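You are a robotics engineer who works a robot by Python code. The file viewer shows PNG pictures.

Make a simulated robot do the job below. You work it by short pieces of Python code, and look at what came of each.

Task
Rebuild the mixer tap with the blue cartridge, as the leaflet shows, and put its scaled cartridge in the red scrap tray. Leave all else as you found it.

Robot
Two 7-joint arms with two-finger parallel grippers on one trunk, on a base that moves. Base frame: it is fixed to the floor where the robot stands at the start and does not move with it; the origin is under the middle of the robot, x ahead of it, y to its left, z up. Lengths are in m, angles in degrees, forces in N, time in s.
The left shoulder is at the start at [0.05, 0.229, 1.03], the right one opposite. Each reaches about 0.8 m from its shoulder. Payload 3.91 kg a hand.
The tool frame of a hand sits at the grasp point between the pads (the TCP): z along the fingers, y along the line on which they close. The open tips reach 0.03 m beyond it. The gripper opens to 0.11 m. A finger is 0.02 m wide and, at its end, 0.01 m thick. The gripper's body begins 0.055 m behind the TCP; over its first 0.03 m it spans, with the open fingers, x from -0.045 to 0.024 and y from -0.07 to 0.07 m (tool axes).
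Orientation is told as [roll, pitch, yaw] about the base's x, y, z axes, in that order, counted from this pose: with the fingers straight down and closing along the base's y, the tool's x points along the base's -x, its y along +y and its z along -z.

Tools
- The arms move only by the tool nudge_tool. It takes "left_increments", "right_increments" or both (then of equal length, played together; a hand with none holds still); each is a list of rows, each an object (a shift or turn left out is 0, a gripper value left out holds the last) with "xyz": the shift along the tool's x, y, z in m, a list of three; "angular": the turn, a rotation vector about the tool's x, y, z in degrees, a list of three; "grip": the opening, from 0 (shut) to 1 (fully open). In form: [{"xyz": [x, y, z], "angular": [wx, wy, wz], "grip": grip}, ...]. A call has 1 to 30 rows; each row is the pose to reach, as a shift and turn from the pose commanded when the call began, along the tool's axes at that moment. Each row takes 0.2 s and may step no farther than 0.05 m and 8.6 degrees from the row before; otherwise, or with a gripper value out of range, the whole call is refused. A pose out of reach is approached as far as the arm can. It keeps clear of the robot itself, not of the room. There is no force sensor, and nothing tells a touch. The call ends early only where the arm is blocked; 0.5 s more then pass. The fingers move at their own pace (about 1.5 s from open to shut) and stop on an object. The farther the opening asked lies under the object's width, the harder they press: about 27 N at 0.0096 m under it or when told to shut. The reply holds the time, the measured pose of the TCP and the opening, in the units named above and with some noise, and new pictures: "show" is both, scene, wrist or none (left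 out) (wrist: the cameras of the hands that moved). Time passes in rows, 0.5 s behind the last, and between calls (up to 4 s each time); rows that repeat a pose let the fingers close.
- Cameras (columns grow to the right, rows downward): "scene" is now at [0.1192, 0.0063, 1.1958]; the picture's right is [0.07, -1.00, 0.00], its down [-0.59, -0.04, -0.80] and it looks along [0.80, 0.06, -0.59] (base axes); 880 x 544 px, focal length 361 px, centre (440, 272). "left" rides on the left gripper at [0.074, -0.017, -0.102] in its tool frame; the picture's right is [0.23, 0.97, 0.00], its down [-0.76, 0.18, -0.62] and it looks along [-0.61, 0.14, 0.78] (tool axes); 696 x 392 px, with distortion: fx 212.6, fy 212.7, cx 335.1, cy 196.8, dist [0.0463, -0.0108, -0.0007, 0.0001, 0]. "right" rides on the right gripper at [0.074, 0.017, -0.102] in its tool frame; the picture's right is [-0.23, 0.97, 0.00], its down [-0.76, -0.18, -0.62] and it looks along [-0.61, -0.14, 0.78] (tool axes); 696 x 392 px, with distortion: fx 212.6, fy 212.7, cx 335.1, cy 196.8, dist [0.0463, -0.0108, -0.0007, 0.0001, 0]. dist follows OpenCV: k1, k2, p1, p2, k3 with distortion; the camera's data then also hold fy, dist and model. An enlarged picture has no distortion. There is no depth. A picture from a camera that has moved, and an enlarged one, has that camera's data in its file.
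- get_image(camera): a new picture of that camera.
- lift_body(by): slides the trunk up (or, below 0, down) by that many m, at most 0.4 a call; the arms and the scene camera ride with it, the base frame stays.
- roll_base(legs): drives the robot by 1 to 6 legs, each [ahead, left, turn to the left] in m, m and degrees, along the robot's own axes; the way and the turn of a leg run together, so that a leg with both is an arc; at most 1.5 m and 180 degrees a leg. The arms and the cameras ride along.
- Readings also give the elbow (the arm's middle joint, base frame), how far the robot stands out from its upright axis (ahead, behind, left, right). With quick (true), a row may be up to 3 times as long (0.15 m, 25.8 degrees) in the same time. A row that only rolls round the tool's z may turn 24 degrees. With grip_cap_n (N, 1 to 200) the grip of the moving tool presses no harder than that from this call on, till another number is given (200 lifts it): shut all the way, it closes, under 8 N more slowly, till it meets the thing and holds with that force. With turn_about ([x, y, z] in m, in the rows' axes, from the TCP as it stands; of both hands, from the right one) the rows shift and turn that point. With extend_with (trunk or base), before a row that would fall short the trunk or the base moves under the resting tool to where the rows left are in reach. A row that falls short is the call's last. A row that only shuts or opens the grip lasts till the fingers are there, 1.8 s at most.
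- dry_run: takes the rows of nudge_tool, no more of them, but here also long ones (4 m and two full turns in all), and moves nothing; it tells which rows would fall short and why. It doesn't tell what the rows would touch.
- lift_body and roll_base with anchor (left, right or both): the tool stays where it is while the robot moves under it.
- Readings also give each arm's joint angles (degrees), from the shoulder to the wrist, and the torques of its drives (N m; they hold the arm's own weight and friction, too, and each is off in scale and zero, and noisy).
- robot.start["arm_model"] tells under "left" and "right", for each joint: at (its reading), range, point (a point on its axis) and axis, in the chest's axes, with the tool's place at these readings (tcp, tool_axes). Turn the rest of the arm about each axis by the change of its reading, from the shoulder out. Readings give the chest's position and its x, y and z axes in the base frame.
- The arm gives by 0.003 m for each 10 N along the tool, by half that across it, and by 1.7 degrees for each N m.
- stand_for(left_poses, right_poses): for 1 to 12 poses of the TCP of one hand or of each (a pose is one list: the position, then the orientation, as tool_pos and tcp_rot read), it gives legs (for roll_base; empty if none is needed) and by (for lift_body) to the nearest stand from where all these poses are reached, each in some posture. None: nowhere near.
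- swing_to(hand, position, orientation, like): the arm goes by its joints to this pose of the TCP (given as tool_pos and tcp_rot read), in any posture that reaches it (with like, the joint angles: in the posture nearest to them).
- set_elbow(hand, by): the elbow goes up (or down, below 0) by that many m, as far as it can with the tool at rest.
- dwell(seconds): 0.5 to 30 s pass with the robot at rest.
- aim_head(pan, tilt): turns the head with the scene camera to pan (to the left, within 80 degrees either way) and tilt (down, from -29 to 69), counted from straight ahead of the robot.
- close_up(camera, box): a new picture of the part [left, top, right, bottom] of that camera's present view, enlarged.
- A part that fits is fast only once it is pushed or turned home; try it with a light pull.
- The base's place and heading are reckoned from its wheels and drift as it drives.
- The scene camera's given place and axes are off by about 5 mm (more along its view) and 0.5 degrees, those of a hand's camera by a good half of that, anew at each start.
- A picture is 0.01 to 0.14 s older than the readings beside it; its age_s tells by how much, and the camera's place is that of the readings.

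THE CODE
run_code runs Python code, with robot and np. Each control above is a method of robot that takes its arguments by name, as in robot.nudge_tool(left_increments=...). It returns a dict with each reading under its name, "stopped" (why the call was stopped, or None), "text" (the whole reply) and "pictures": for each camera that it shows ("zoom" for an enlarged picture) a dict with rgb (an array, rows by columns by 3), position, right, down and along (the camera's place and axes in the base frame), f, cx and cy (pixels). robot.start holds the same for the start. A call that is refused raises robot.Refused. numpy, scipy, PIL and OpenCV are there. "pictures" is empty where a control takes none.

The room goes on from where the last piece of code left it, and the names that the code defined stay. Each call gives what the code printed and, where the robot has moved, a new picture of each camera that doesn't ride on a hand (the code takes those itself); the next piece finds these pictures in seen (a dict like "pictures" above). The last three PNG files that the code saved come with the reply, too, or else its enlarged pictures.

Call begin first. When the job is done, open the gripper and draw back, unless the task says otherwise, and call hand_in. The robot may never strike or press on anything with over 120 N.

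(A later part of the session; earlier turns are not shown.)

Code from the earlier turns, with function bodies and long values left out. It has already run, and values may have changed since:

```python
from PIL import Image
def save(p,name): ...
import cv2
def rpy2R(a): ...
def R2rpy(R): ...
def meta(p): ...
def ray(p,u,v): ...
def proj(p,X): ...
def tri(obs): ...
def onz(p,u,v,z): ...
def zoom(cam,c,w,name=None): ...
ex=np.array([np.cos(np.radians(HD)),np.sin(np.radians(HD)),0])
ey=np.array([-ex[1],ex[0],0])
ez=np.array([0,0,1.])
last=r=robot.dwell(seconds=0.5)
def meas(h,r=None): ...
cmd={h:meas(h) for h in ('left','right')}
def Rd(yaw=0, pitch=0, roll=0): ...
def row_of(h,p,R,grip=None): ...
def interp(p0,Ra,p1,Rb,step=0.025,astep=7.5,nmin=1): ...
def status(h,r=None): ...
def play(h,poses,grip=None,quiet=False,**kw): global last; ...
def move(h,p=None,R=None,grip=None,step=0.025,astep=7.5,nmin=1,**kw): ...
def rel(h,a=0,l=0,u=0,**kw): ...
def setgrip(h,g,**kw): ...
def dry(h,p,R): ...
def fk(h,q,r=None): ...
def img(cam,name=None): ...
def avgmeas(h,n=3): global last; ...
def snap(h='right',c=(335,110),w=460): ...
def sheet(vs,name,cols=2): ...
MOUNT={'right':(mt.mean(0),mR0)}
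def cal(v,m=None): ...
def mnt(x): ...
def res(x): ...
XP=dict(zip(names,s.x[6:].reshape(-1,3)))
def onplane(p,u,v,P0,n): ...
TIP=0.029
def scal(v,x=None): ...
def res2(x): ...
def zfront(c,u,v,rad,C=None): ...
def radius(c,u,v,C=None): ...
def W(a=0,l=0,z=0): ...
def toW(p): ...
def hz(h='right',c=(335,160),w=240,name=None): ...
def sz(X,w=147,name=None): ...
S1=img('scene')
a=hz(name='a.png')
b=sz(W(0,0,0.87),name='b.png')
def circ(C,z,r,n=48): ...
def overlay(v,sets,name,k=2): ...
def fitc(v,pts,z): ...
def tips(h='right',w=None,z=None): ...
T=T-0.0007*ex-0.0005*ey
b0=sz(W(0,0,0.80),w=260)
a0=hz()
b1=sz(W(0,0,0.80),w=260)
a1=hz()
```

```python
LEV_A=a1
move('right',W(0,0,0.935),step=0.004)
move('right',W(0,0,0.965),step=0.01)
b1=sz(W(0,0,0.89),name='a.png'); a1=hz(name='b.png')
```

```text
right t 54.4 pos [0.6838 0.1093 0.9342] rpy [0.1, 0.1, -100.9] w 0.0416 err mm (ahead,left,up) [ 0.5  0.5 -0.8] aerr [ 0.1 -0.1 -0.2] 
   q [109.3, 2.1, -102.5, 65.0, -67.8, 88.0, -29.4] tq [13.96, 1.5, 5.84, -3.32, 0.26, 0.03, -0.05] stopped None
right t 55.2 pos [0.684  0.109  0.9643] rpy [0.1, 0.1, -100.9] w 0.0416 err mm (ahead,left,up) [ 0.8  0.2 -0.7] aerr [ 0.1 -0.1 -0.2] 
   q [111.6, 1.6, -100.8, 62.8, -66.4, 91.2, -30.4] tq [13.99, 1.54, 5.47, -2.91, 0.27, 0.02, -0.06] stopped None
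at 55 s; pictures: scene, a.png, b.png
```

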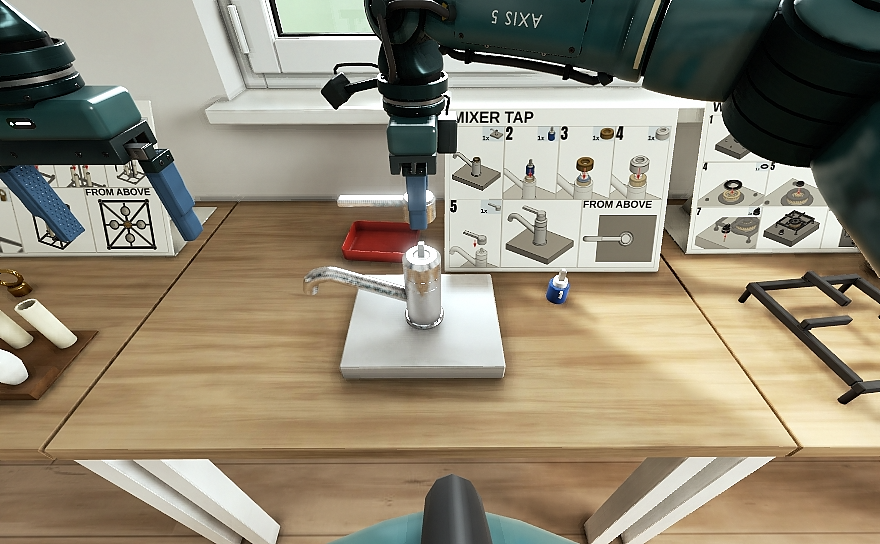

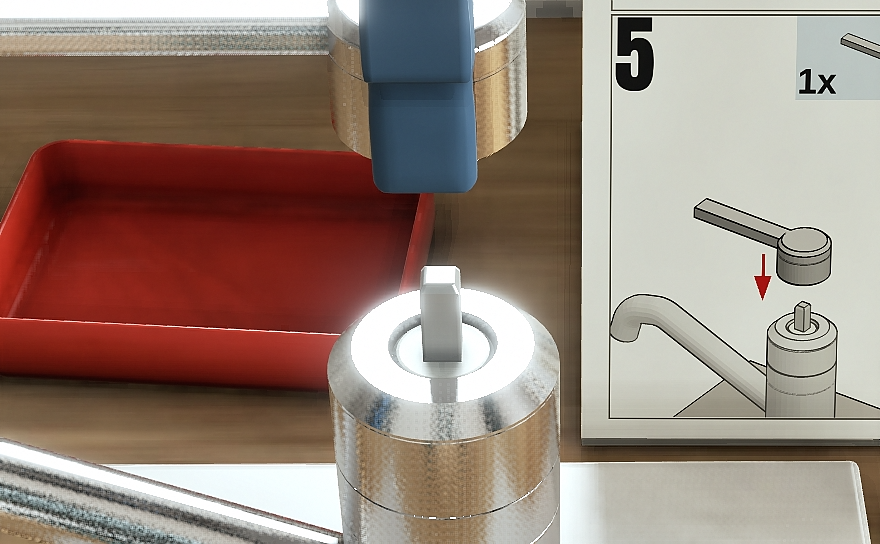

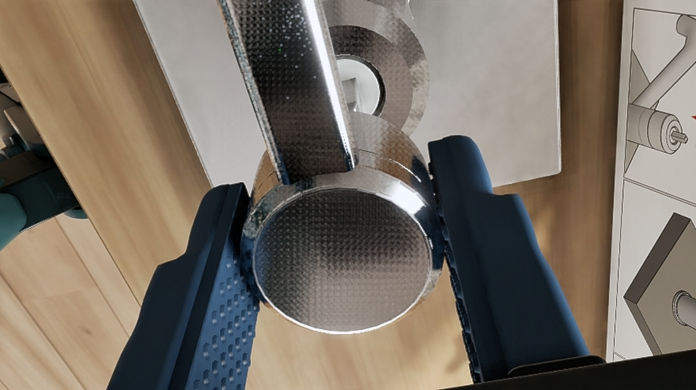

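```python
STEM_OLD=b1
def tq(h,n=3):
    global last
    ts=[]
    for i in range(n):
        last=robot.dwell(seconds=0.5); ts.append(last[h+'_joint torques'])
    return np.mean(ts,0)
def wrench(h,dt):
    # force of the world on the tool (ahead,left,up) and the torque about the tool axis, from a change of torques
    p,R,pts,axs=fk(h,last[h+'_joint angles'])
    J=np.array([np.r_[np.cross(a,p-q),a] for q,a in zip(pts,axs)])
    w=1/np.array([.4,.4,.3,.3,.06,.06,.05])
    A=np.r_[J*w[:,None],np.diag([0,0,0,5,5,0.1])]; F=-np.linalg.lstsq(A,np.r_[dt*w,np.zeros(6)],rcond=None)[0]
    return np.array([F[:3]@ex,F[:3]@ey,F[2],F[5]]).round(2)
def probe(h,zs,fmax=None,n=2,xy=None):
    t0=tq(h,3)
    for z in zs:
        p=cmd[h][0].copy(); p[2]=z
        move(h,p,step=0.002,quiet=True)
        F=wrench(h,tq(h,n)-t0)
        print('z',round(z,4),'meas',last[h+'_tool_pos'][2],'F',F,'w',last[h+'_width'])
        if fmax and abs(F[2])>fmax: break
    return F
move('right',W(-0.12,-0.36,0.965),step=0.03,quiet=True)
move('right',W(-0.12,-0.36,0.77),step=0.025,quiet=True)
move('right',W(-0.12,-0.36,0.754),step=0.005)
probe('right',np.arange(0.752,0.738,-0.0015),fmax=4.5)
b1=sz(W(-0.12,-0.33,0.73),w=200,name='a.png'); a1=hz(name='b.png')
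```

```text
right t 61.5 pos [ 0.4966 -0.2238  0.7543] rpy [0.2, -0.1, -100.9] w 0.0416 err mm (ahead,left,up) [-1.3 -1.7  0.3] aerr [-0.1 -0.2 -0.1] 
   q [102.2, 69.9, -120.5, 114.8, -94.5, 70.9, -45.3] tq [7.87, -1.46, 5.78, 0.17, -0.03, -0.18, 0.03] stopped None
z 0.752 meas 0.751 F [ 0.32  0.09 -0.13 -0.04] w 0.0416
z 0.7505 meas 0.7499 F [ 0.82 -0.87 -0.16 -0.05] w 0.0416
z 0.749 meas 0.7476 F [ 0.38 -0.4   0.43 -0.06] w 0.0416
z 0.7475 meas 0.7466 F [ 0.26 -0.31 -0.27 -0.01] w 0.0416
z 0.746 meas 0.7434 F [ 0.75 -0.26 -0.05 -0.03] w 0.0416
z 0.7445 meas 0.743 F [ 1.13 -0.22  0.11 -0.02] w 0.0416
z 0.743 meas 0.7429 F [ 0.67 -0.54 -0.43 -0.05] w 0.0416
z 0.7415 meas 0.7408 F [ 0.51 -0.35  1.43 -0.01] w 0.0416
z 0.74 meas 0.7408 F [-1.06  1.82  5.18 -0.07] w 0.0416
at 77 s; pictures: scene, a.png, b.png
```

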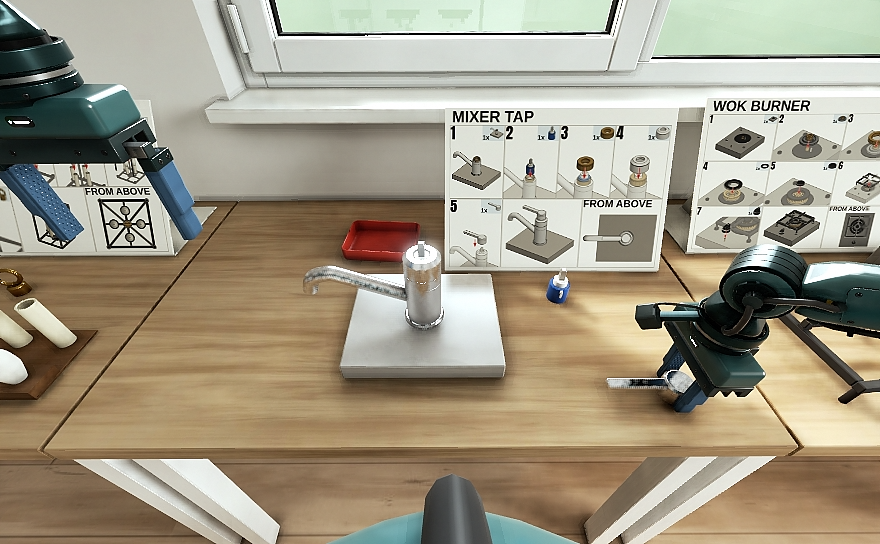

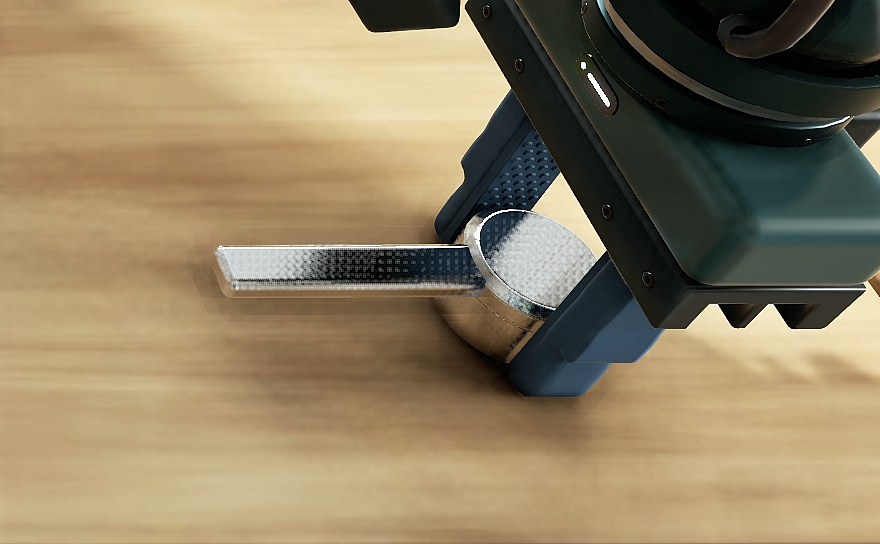

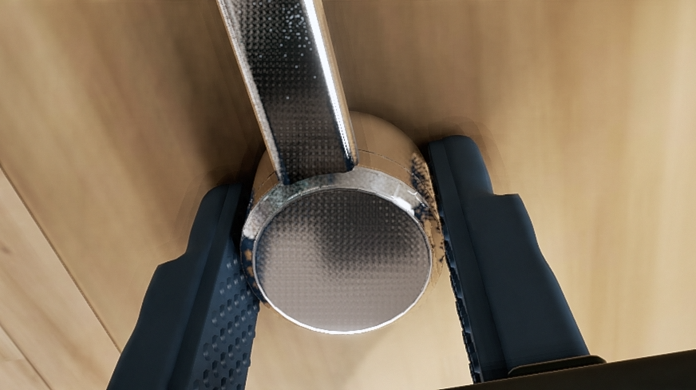

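```python
move('right',W(-0.12,-0.36,0.7417),quiet=True)
LEV_PARK=(cmd['right'][0].copy(),cmd['right'][1].copy())
setgrip('right',0.45,quiet=True); setgrip('right',0.7)
a1=hz(name='b.png')
move('right',W(-0.12,-0.36,0.80),step=0.012,quiet=True)
move('right',W(-0.12,-0.36,0.95),quiet=True)
move('right',W(0,0,0.95),Rd(0),grip=0.75,step=0.03)
b1=sz(W(-0.12,-0.33,0.73),w=200,name='a.png'); a2=hz(c=(335,110),w=200,name='c.png')
```

```text
right t 78.3 pos [ 0.4977 -0.2219  0.7419] rpy [0.2, 0.0, -100.9] w 0.0766 err mm (ahead,left,up) [-0.6  0.4  0.2] aerr [-0.  -0.2 -0.1] 
   q [100.3, 69.3, -120.8, 114.1, -95.7, 69.1, -44.9] tq [8.37, -0.89, 5.71, 0.08, 0.12, -0.02, 0.02] stopped None
right t 84.6 pos [0.6828 0.1097 0.9505] rpy [-0.2, -0.1, -11.0] w 0.0824 err mm (ahead,left,up) [-0.6  0.7  0.5] aerr [-0.2 -0.1 -0.3] 
   q [106.5, 2.4, -95.3, 64.1, -73.4, 93.3, -118.4] tq [13.47, 1.45, 5.09, -2.13, 0.04, -0.18, 0.03] stopped None
at 85 s; pictures: scene, b.png, a.png, c.png
```

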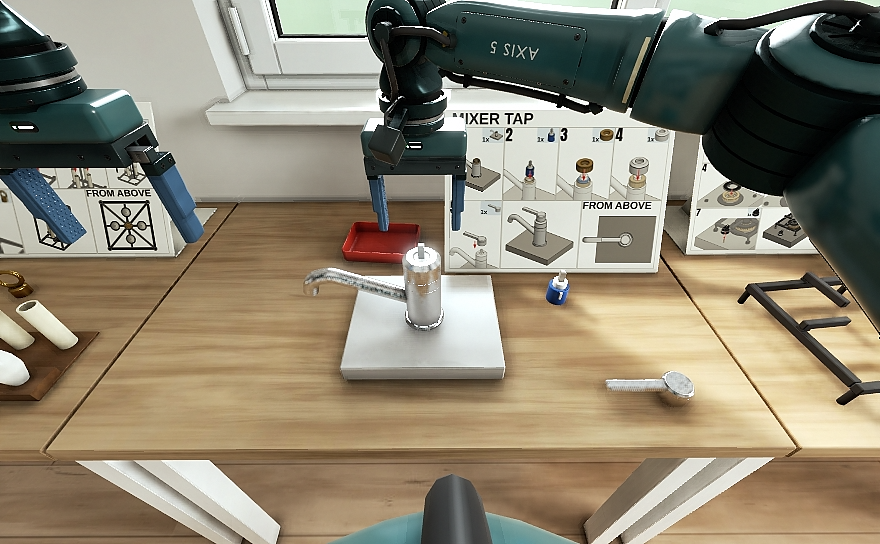

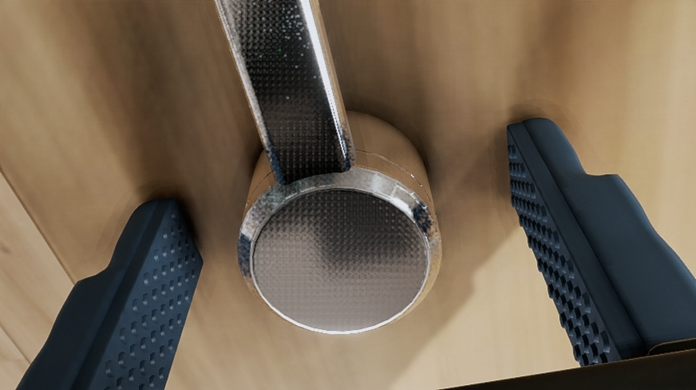

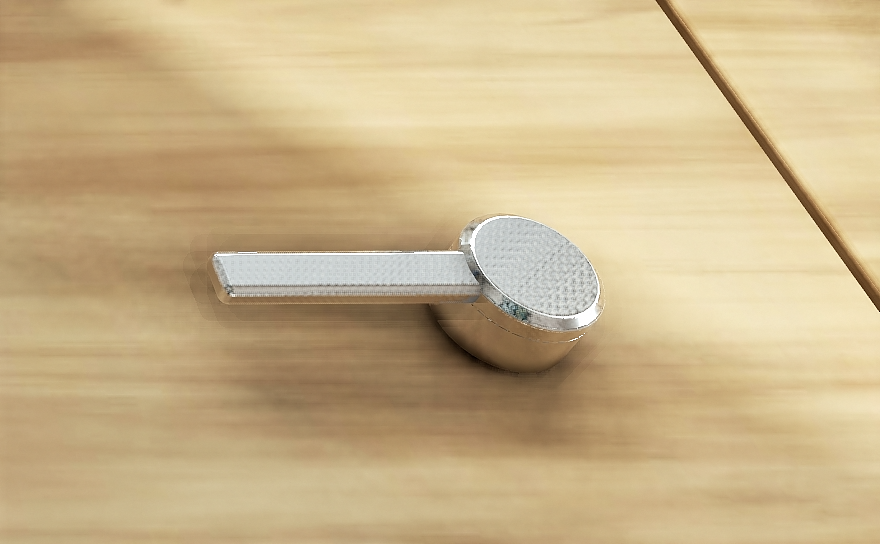

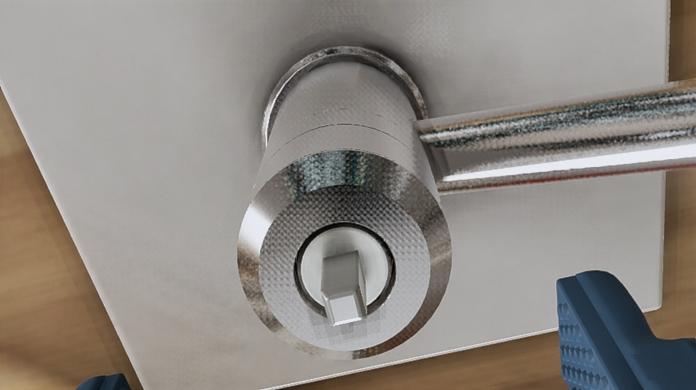

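```python
fitc(a2,[(259,264),(345,185),(431,262),(345,350),(285,207),(405,207),(285,326),(405,324)],0.8674)
move('right',W(0,0,0.90),step=0.02,quiet=True)
move('right',W(0,0,0.871),step=0.008)
a0=hz()
setgrip('right',0.0)
CAP_GRASP=(cmd['right'][0].copy(),cmd['right'][1].copy())
CAP_A=hz(); CAP_B=b0=sz(W(0,0,0.85))
probe('right',[0.8725,0.874,0.876],fmax=9)
b1=sz(W(0,0,0.85)); a1=hz()
sheet([b0,b1],'a.png'); sheet([a0,CAP_A,a1],'b.png')
```

```text
centre [0.0016 0.0001 0.8674] r 0.0214 res 0.00019
right t 86.8 pos [0.6837 0.1093 0.8683] rpy [-0.1, -0.2, -10.6] w 0.0824 err mm (ahead,left,up) [ 0.4  0.4 -2.7] aerr [-0.1 -0.2  0.1] 
   q [100.3, 3.3, -100.3, 67.8, -77.0, 85.1, -117.1] tq [14.04, 1.74, 5.33, -1.6, 0.09, -0.13, 0.01] stopped None
right t 88.1 pos [0.6842 0.1092 0.871 ] rpy [0.0, -0.3, -10.6] w 0.0538 err mm (ahead,left,up) [0.9 0.4 0. ] aerr [-0.1 -0.3  0.1] 
   q [100.3, 3.3, -100.3, 67.8, -77.0, 85.1, -117.1] tq [13.71, 1.35, 5.36, -1.75, 0.09, 0.03, 0.0] stopped None
z 0.8725 meas 0.8721 F [-0.4   0.1  -0.26  0.08] w 0.0538
z 0.874 meas 0.8752 F [-0.54  0.28 -0.49  0.01] w 0.0538
z 0.876 meas 0.8748 F [-0.77 -0.23  0.07  0.02] w 0.0538
at 94 s; pictures: scene, a.png, b.png
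```

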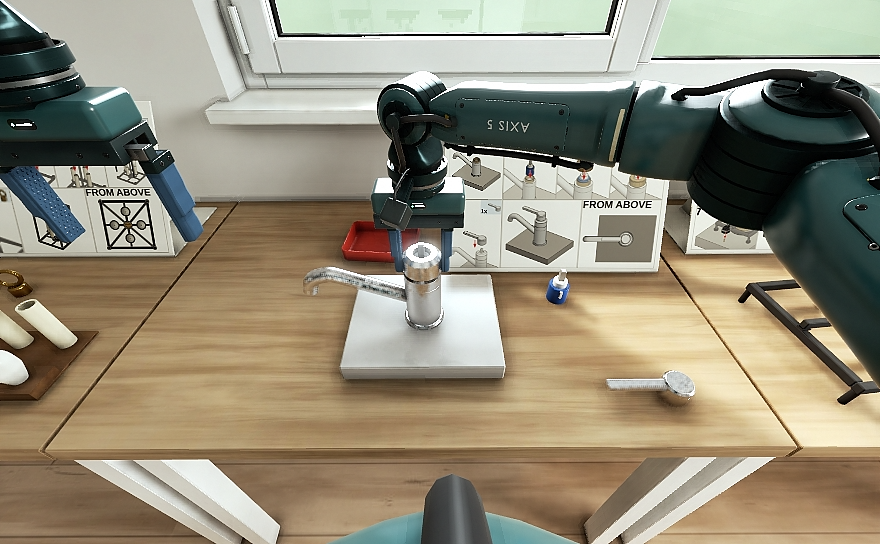

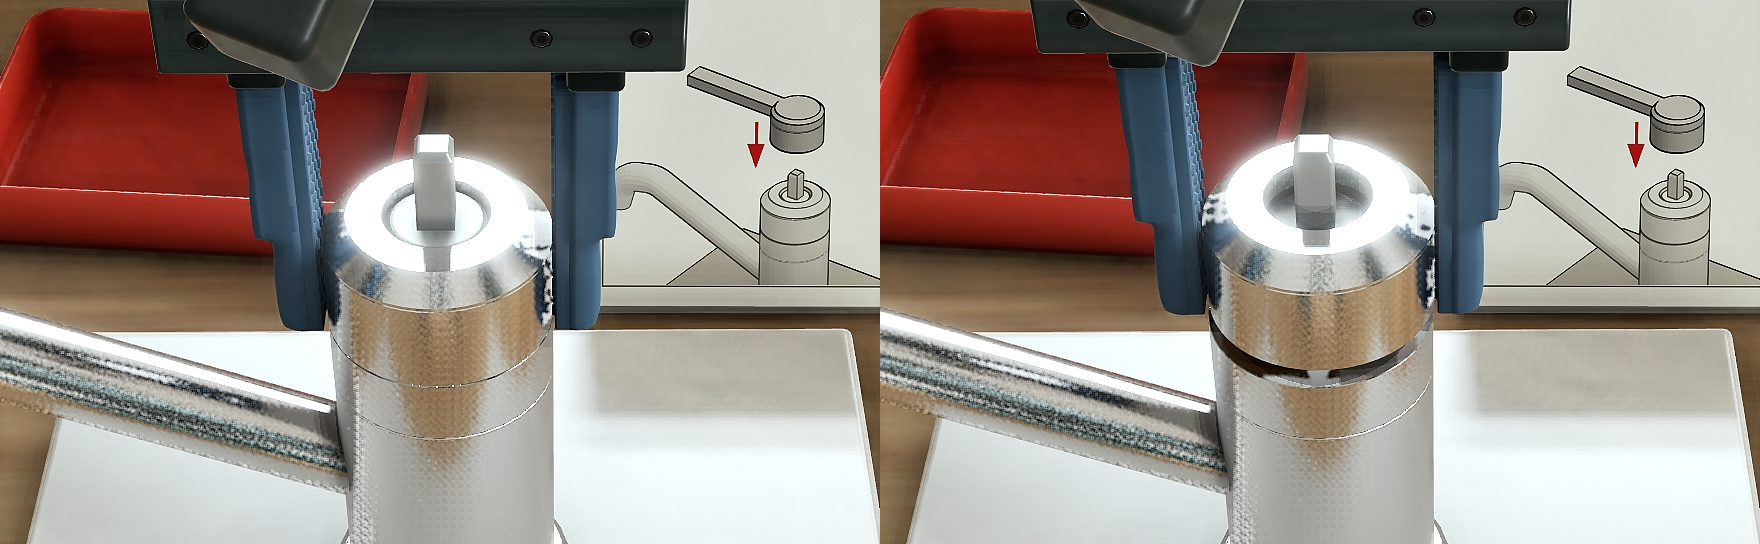

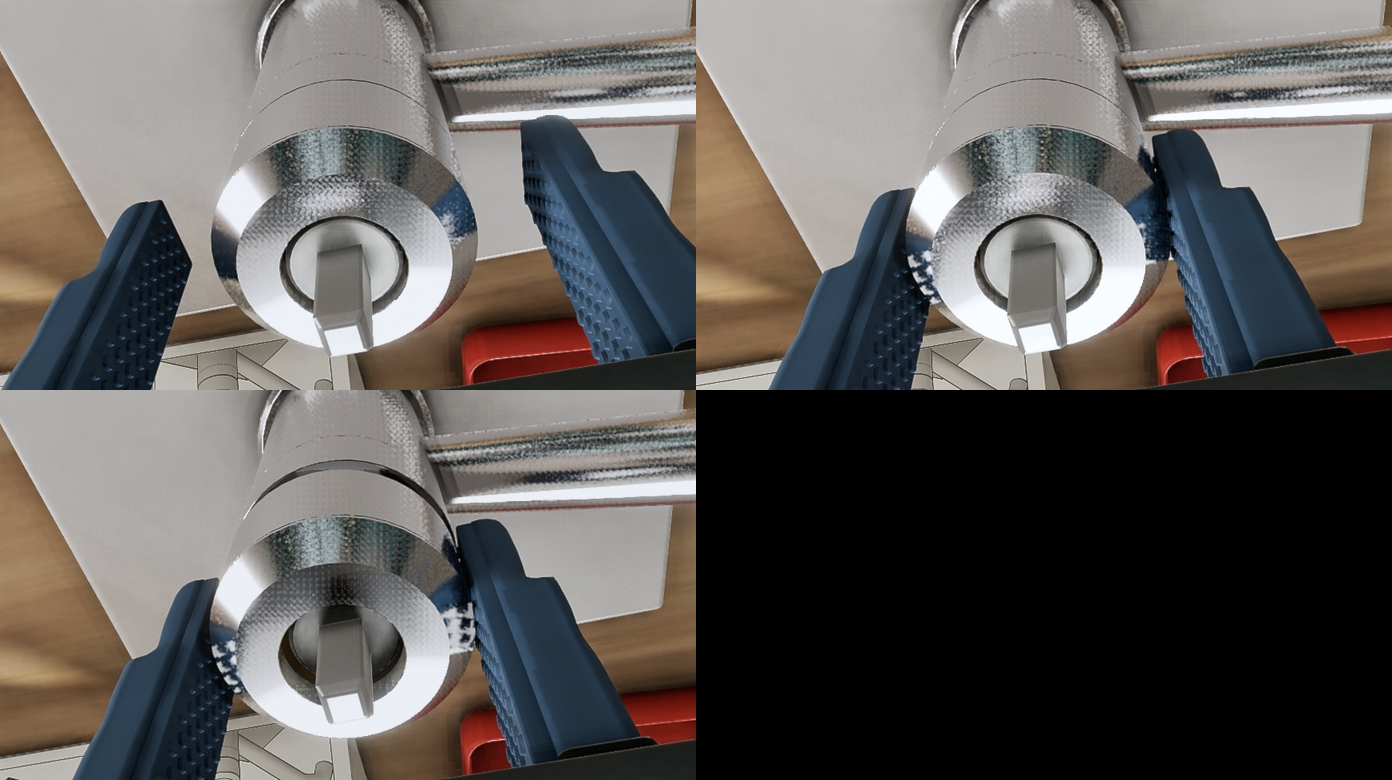

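```python
move('right',W(0,0,0.905),step=0.004,quiet=True)
move('right',W(0,0,0.95),step=0.01)
CAP_A2=hz(name='b.png'); NUT_B0=sz(W(0,0,0.86),name='a.png')
move('right',W(-0.02,-0.34,0.95),step=0.03,quiet=True)
move('right',W(-0.02,-0.34,0.77),step=0.025,quiet=True)
move('right',W(-0.02,-0.34,0.749),step=0.005)
probe('right',np.arange(0.7465,0.736,-0.0015),fmax=3)
a1=hz(name='c.png')
```

```text
right t 97.5 pos [0.6838 0.1085 0.9501] rpy [0.1, -0.3, -10.6] w 0.0538 err mm (ahead,left,up) [ 0.7 -0.3  0.1] aerr [ 0.  -0.3  0.2] 
   q [106.9, 2.5, -95.6, 63.9, -72.9, 93.1, -119.1] tq [13.8, 1.48, 5.15, -2.49, 0.17, 0.0, -0.03] stopped None
right t 103.7 pos [ 0.6001 -0.2224  0.7482] rpy [0.0, -0.3, -10.6] w 0.0538 err mm (ahead,left,up) [ 0.1 -1.  -0.8] aerr [-0.1 -0.3  0.1] 
   q [90.6, 53.7, -107.9, 91.1, -90.2, 72.5, -142.7] tq [11.07, -0.31, 6.19, -1.04, 0.07, -0.16, 0.11] stopped None
z 0.7465 meas 0.7458 F [-0.25 -0.06  0.41  0.01] w 0.0538
z 0.745 meas 0.745 F [ 0.18  0.26  0.8  -0.  ] w 0.0538
z 0.7435 meas 0.7424 F [ 0.72  0.52  0.1  -0.01] w 0.0538
z 0.742 meas 0.7409 F [-0.2   0.44  0.3  -0.03] w 0.0538
z 0.7405 meas 0.7404 F [0.67 0.35 1.57 0.  ] w 0.0538
z 0.739 meas 0.7404 F [-0.52 -0.47  4.95  0.  ] w 0.0538
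at 114 s; pictures: scene, b.png, a.png, c.png
```

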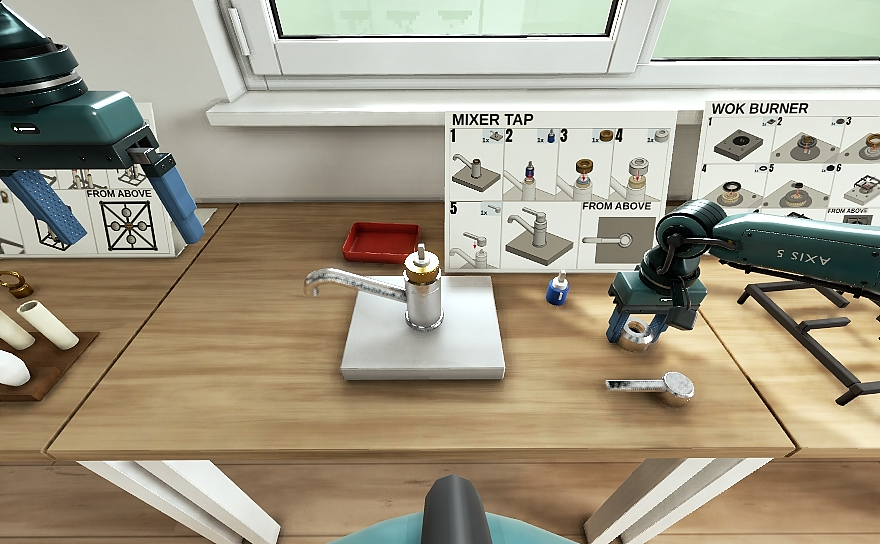

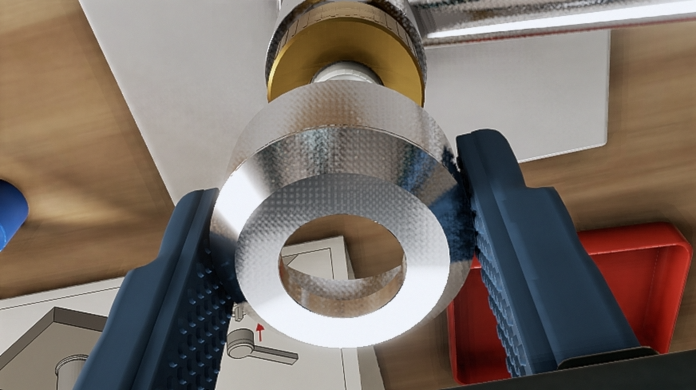

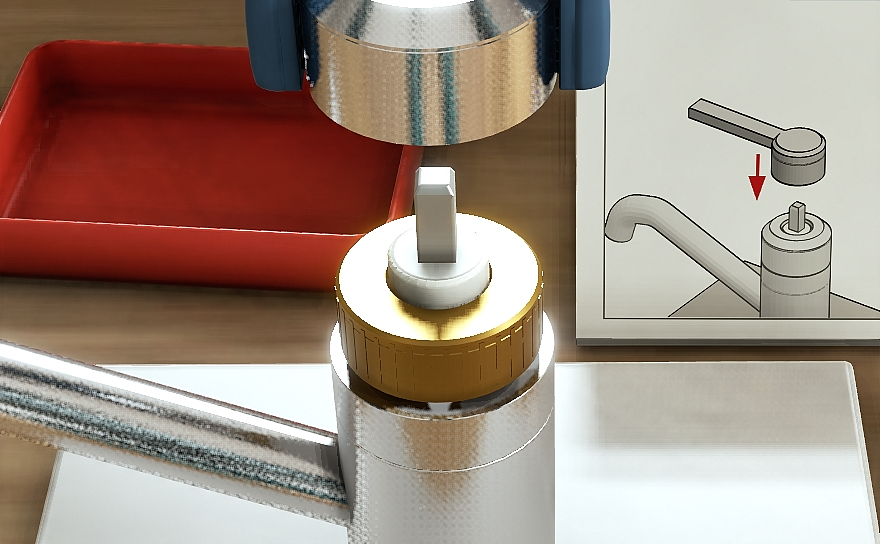

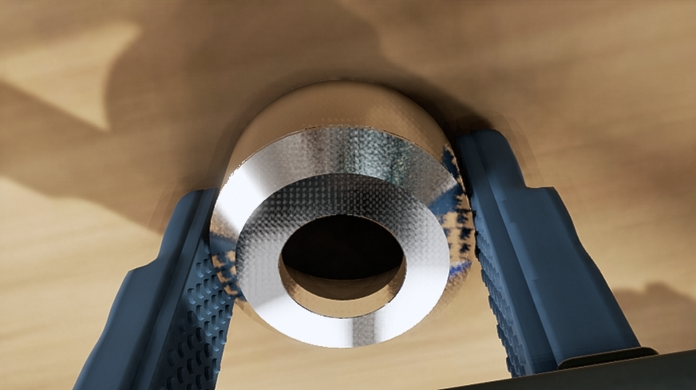

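```python
move('right',W(-0.02,-0.34,0.7407),quiet=True)
CAP_PARK=(cmd['right'][0].copy(),cmd['right'][1].copy())
setgrip('right',0.55,quiet=True); setgrip('right',0.75)
move('right',W(-0.02,-0.34,0.80),step=0.012,quiet=True)
move('right',W(-0.02,-0.34,0.95),quiet=True)
move('right',W(0,0,0.95),step=0.03,quiet=True)
move('right',W(0,0,0.92),grip=0.7)
b1=sz(W(0,0,0.86),name='a.png'); a2=hz(c=(335,130),w=160,name='c.png')
```

```text
right t 115.9 pos [ 0.6    -0.2221  0.7416] rpy [0.0, -0.3, -10.6] w 0.0824 err mm (ahead,left,up) [-0.  -0.8  0.9] aerr [-0.1 -0.3  0.1] 
   q [89.7, 53.6, -108.0, 90.9, -90.6, 71.7, -142.6] tq [10.97, -0.31, 5.94, -0.14, 0.15, 0.0, 0.02] stopped None
right t 122.6 pos [0.6851 0.1095 0.9198] rpy [0.0, -0.2, -10.7] w 0.0771 err mm (ahead,left,up) [ 1.7  0.9 -0.2] aerr [-0.  -0.2  0. ] 
   q [104.6, 2.7, -97.9, 65.5, -73.9, 89.8, -118.3] tq [13.59, 1.59, 5.37, -2.14, 0.1, -0.07, -0.02] stopped None
at 123 s; pictures: scene, a.png, c.png
```

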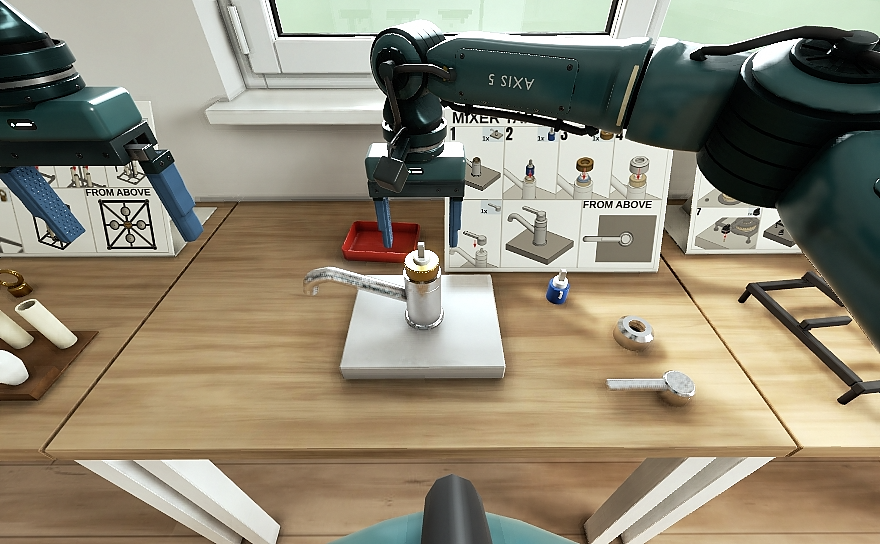

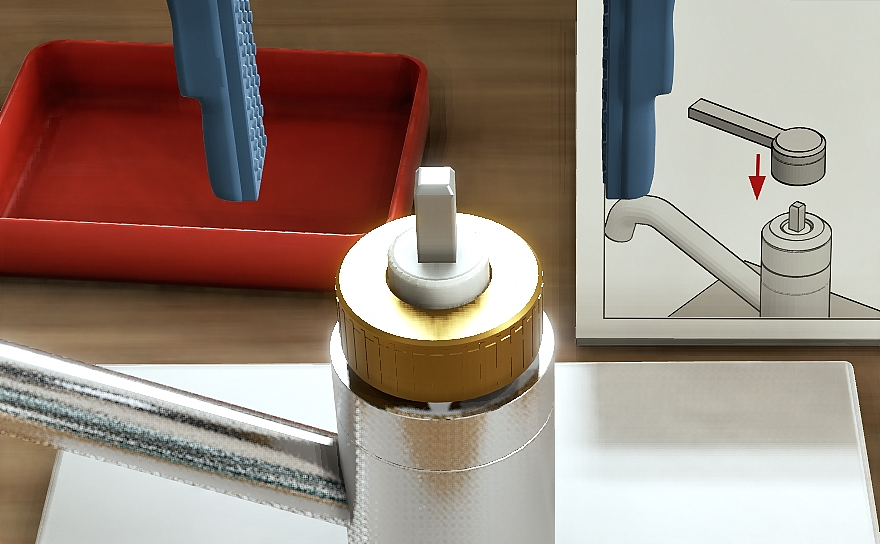

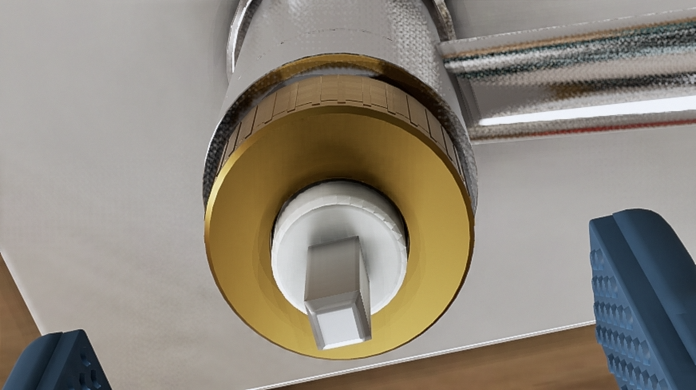

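```python
NUT_B0=b1; NUT_A0=a2
print('r',radius(b1,336,285),radius(b1,544,285))
for nm,uv,rad in [('nut top',(440,341),.0238),('nut bottom',(441,402),.0245),('body top',(442,418),.0272),('collar top',(439,281),.0115),('stem top',(435,184),.004)]: print(nm,toW(zfront(b1,*uv,rad)))
fitc(a2,[(206,230),(338,106),(471,230),(340,358),(245,143),(432,143),(245,318),(435,318)],0.859)
move('right',R=Rd(-90),quiet=True); move('right',R=Rd(-180),quiet=True)
a3=hz(c=(335,130),w=160,name='c.png')
move('right',W(0,0,0.8715),step=0.008)
setgrip('right',0.0)
NUT_A=hz(); b0=sz(W(0,0,0.85))
probe('right',[0.8725,0.8735,0.875],fmax=6)
b1=sz(W(0,0,0.85)); a1=hz()
sheet([b0,b1],'a.png'); sheet([NUT_A,a1],'b.png')
```

```text
r 0.0245 -0.0245
nut top [-0.0238 -0.0008  0.8593]
nut bottom [-0.0245 -0.0003  0.8409]
body top [-0.0272 -0.0005  0.8384]
collar top [-0.0114 -0.0004  0.8668]
stem top [-0.004  -0.0001  0.8891]
centre [-0.0008 -0.0001  0.859 ] r 0.024 res 0.00013
right t 130.1 pos [0.6833 0.1083 0.8717] rpy [-0.2, 0.2, 169.3] w 0.0771 err mm (ahead,left,up) [ 0.2 -0.6  0.2] aerr [ 0.2 -0.2  0.1] 
   q [110.9, 0.1, -117.4, 68.4, -59.5, 74.3, 58.8] tq [12.99, 1.86, 4.61, -3.22, -0.02, -0.15, 0.04] stopped None
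right t 131.3 pos [0.6829 0.1099 0.8713] rpy [-0.3, 0.2, 169.4] w 0.0481 err mm (ahead,left,up) [-0.5  0.9 -0.2] aerr [ 0.3 -0.3  0.2] 
   q [110.9, 0.0, -117.3, 68.3, -59.5, 74.3, 58.8] tq [13.55, 2.57, 3.38, -3.21, -0.3, 0.51, 0.03] stopped None
z 0.8725 meas 0.8713 F [-0.07  0.23 -2.    0.02] w 0.0481
z 0.8735 meas 0.8713 F [ 0.47  0.57 -3.97 -0.01] w 0.0481
z 0.875 meas 0.8713 F [-2.27  0.06 -5.21 -0.07] w 0.0481
at 137 s; pictures: scene, c.png, a.png, b.png
```

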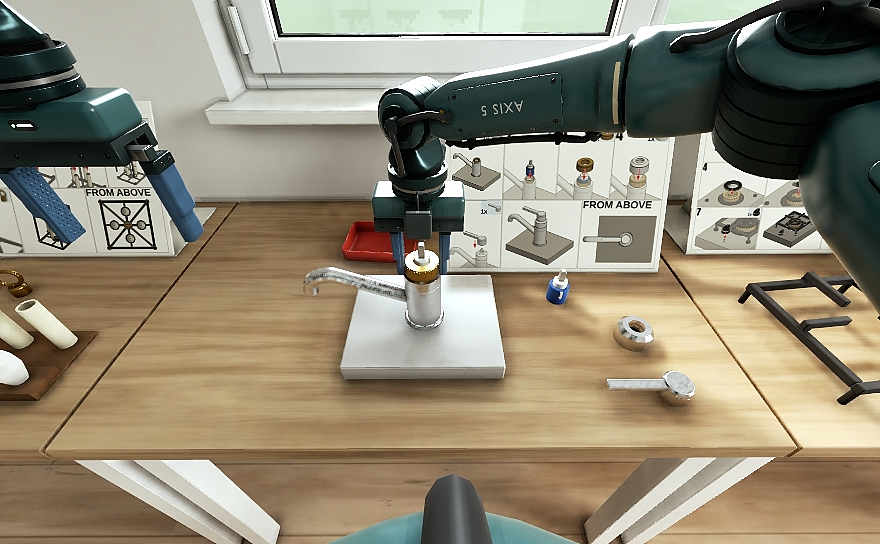

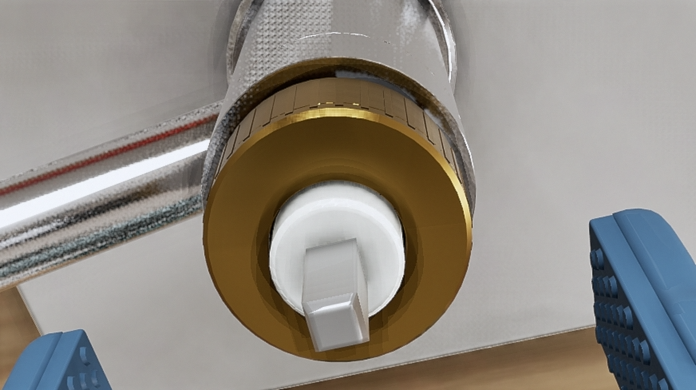

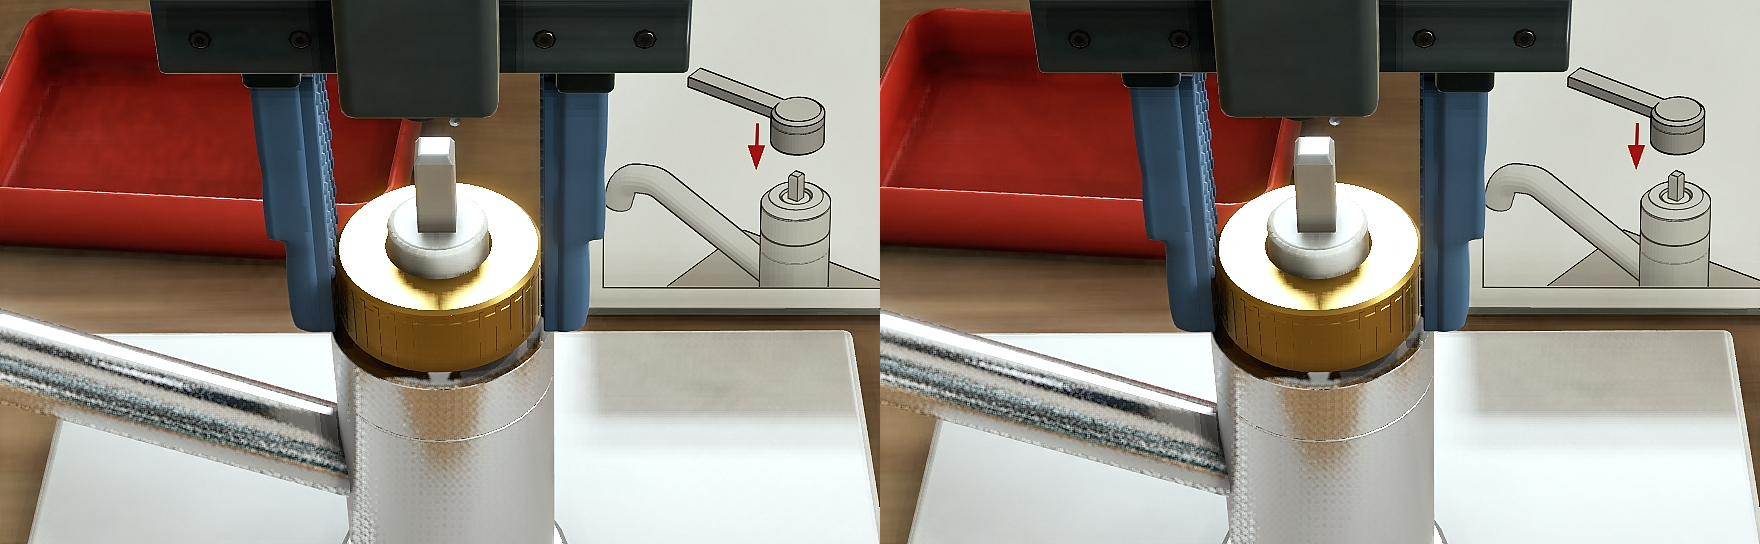

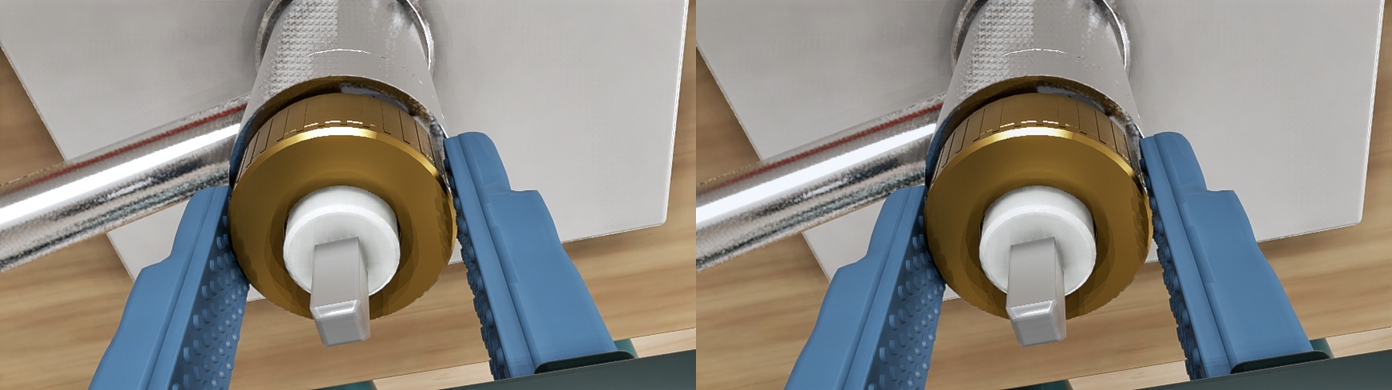

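```python
t_free=np.array([12.99,1.86,4.61,-3.22,-0.02,-0.12,0.02])
move('right',W(0,0,0.8715),quiet=True)
print(wrench('right',tq('right')-t_free))
T=T+0.0004*ey
move('right',W(0,0,0.8715),quiet=True)
print(wrench('right',tq('right')-t_free))
b0=sz(W(0,0,0.80),w=260)
for yaw in (-178,-176,-173,-170):
    move('right',R=Rd(yaw),astep=1.5,quiet=True)
    t=tq('right',2); print(yaw,last['right_tcp_rot'],last['right_tool_pos'],t,wrench('right',t-t_free))
b1=sz(W(0,0,0.80),w=260); a1=hz()
sheet([b0,b1],'a.png'); sheet([NUT_A,a1],'b.png')
```

```text
[-2.31  3.19 -0.95 -0.06]
[0.73 3.26 0.03 0.  ]
-178 [-0.2, 0.1, 171.1] [0.6829, 0.1099, 0.8713] [12.61   3.465  3.35  -4.275 -0.735  0.165 -0.085] [-2.92  3.05  1.   -0.1 ]
-176 [0.0, 0.1, 173.2] [0.6829, 0.1098, 0.8713] [12.475  1.265  3.855 -2.985 -0.1   -0.155  0.085] [-0.19 -0.44  2.02  0.06]
-173 [-0.1, 0.1, 176.1] [0.6829, 0.1098, 0.8713] [12.49   1.99   4.015 -2.71   0.015 -0.13  -0.005] [ 0.33  0.46  1.63 -0.02]
-170 [-0.1, 0.3, 179.2] [0.6829, 0.1097, 0.8713] [12.205  1.54   4.14  -2.665  0.135 -0.015 -0.005] [ 0.95  0.21  1.63 -0.02]
at 147 s; pictures: scene, a.png, b.png
```

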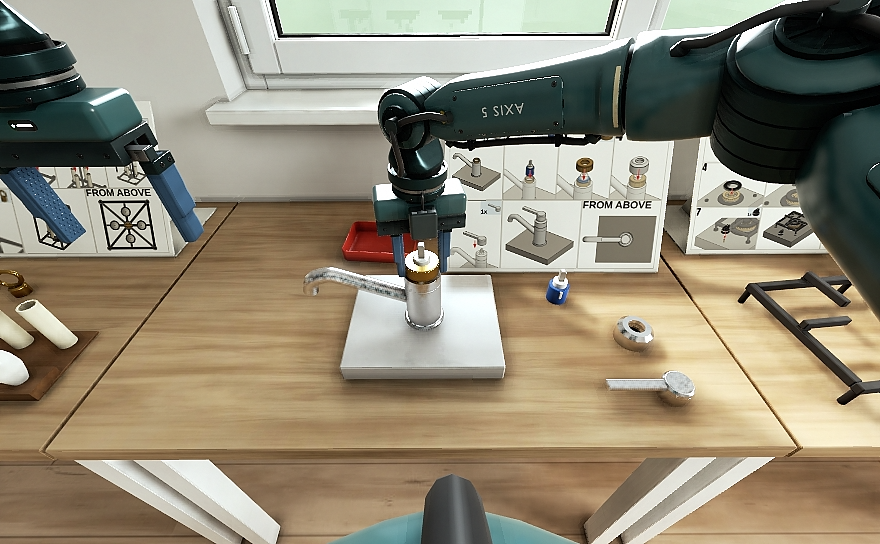

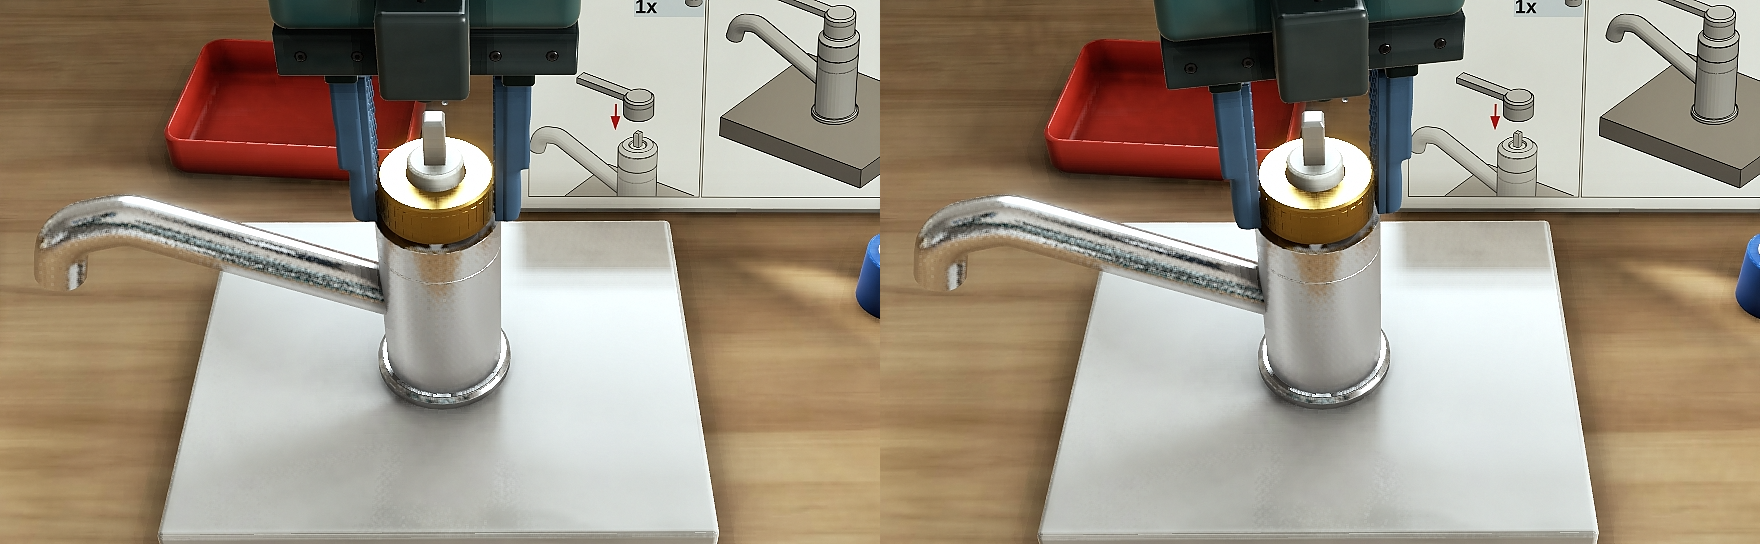

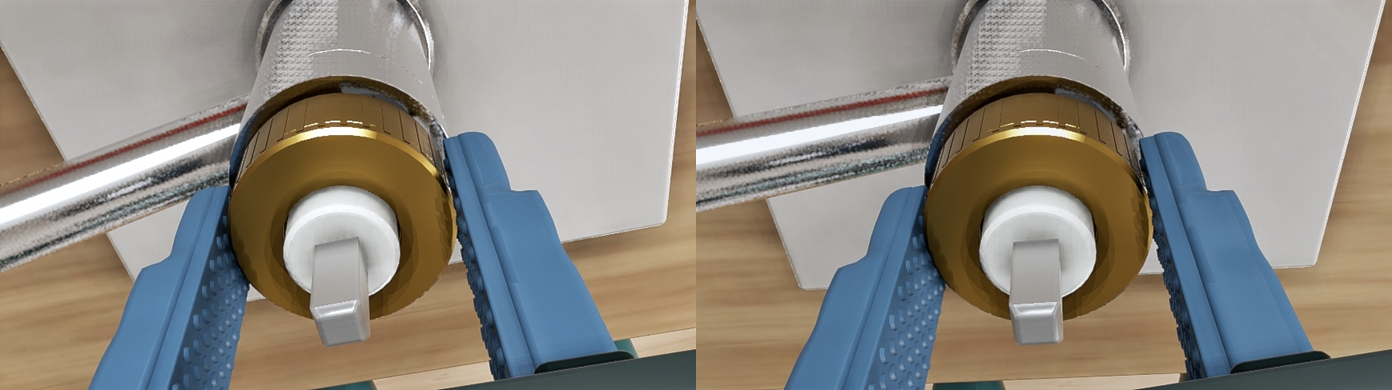

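```python
ims=[]
for yaw in (-150,-120,-90):
    move('right',W(0,0,0.872),R=Rd(yaw),astep=6,quiet=True)
    t0=tq('right',2)
    move('right',W(0,0,0.874),quiet=True)
    t1=tq('right',2); print(yaw,last['right_tcp_rot'],last['right_tool_pos'],t0,t1,wrench('right',t1-t0))
    ims.append(hz())
    move('right',W(0,0,0.872),quiet=True)
b1=sz(W(0,0,0.85),name='a.png')
sheet([NUT_A]+ims,'b.png')
```

```text
-150 [-0.2, 0.1, -160.7] [0.683, 0.1094, 0.8714] [12.105  2.4    3.41  -2.335  0.065  0.5   -0.05 ] [15.695  2.165  6.2   -3.895 -0.145 -0.205  0.115] [-2.32 -3.55 -7.28  0.16]
-120 [-0.2, 0.0, -130.7] [0.6832, 0.1087, 0.872] [13.805  2.01   5.035 -3.495 -0.53  -0.6    0.05 ] [14.93   1.75   6.555 -4.37  -0.265 -0.76  -0.03 ] [-0.5  -1.23 -3.69 -0.07]
-90 [-0.1, -0.1, -100.8] [0.6836, 0.1086, 0.8721] [12.32   0.305  5.295 -2.865  0.465 -0.495 -0.13 ] [14.21   0.23   6.765 -1.15   0.97  -0.485  0.035] [ 4.36 -0.41 -3.99  0.15]
at 160 s; pictures: scene, a.png, b.png
```

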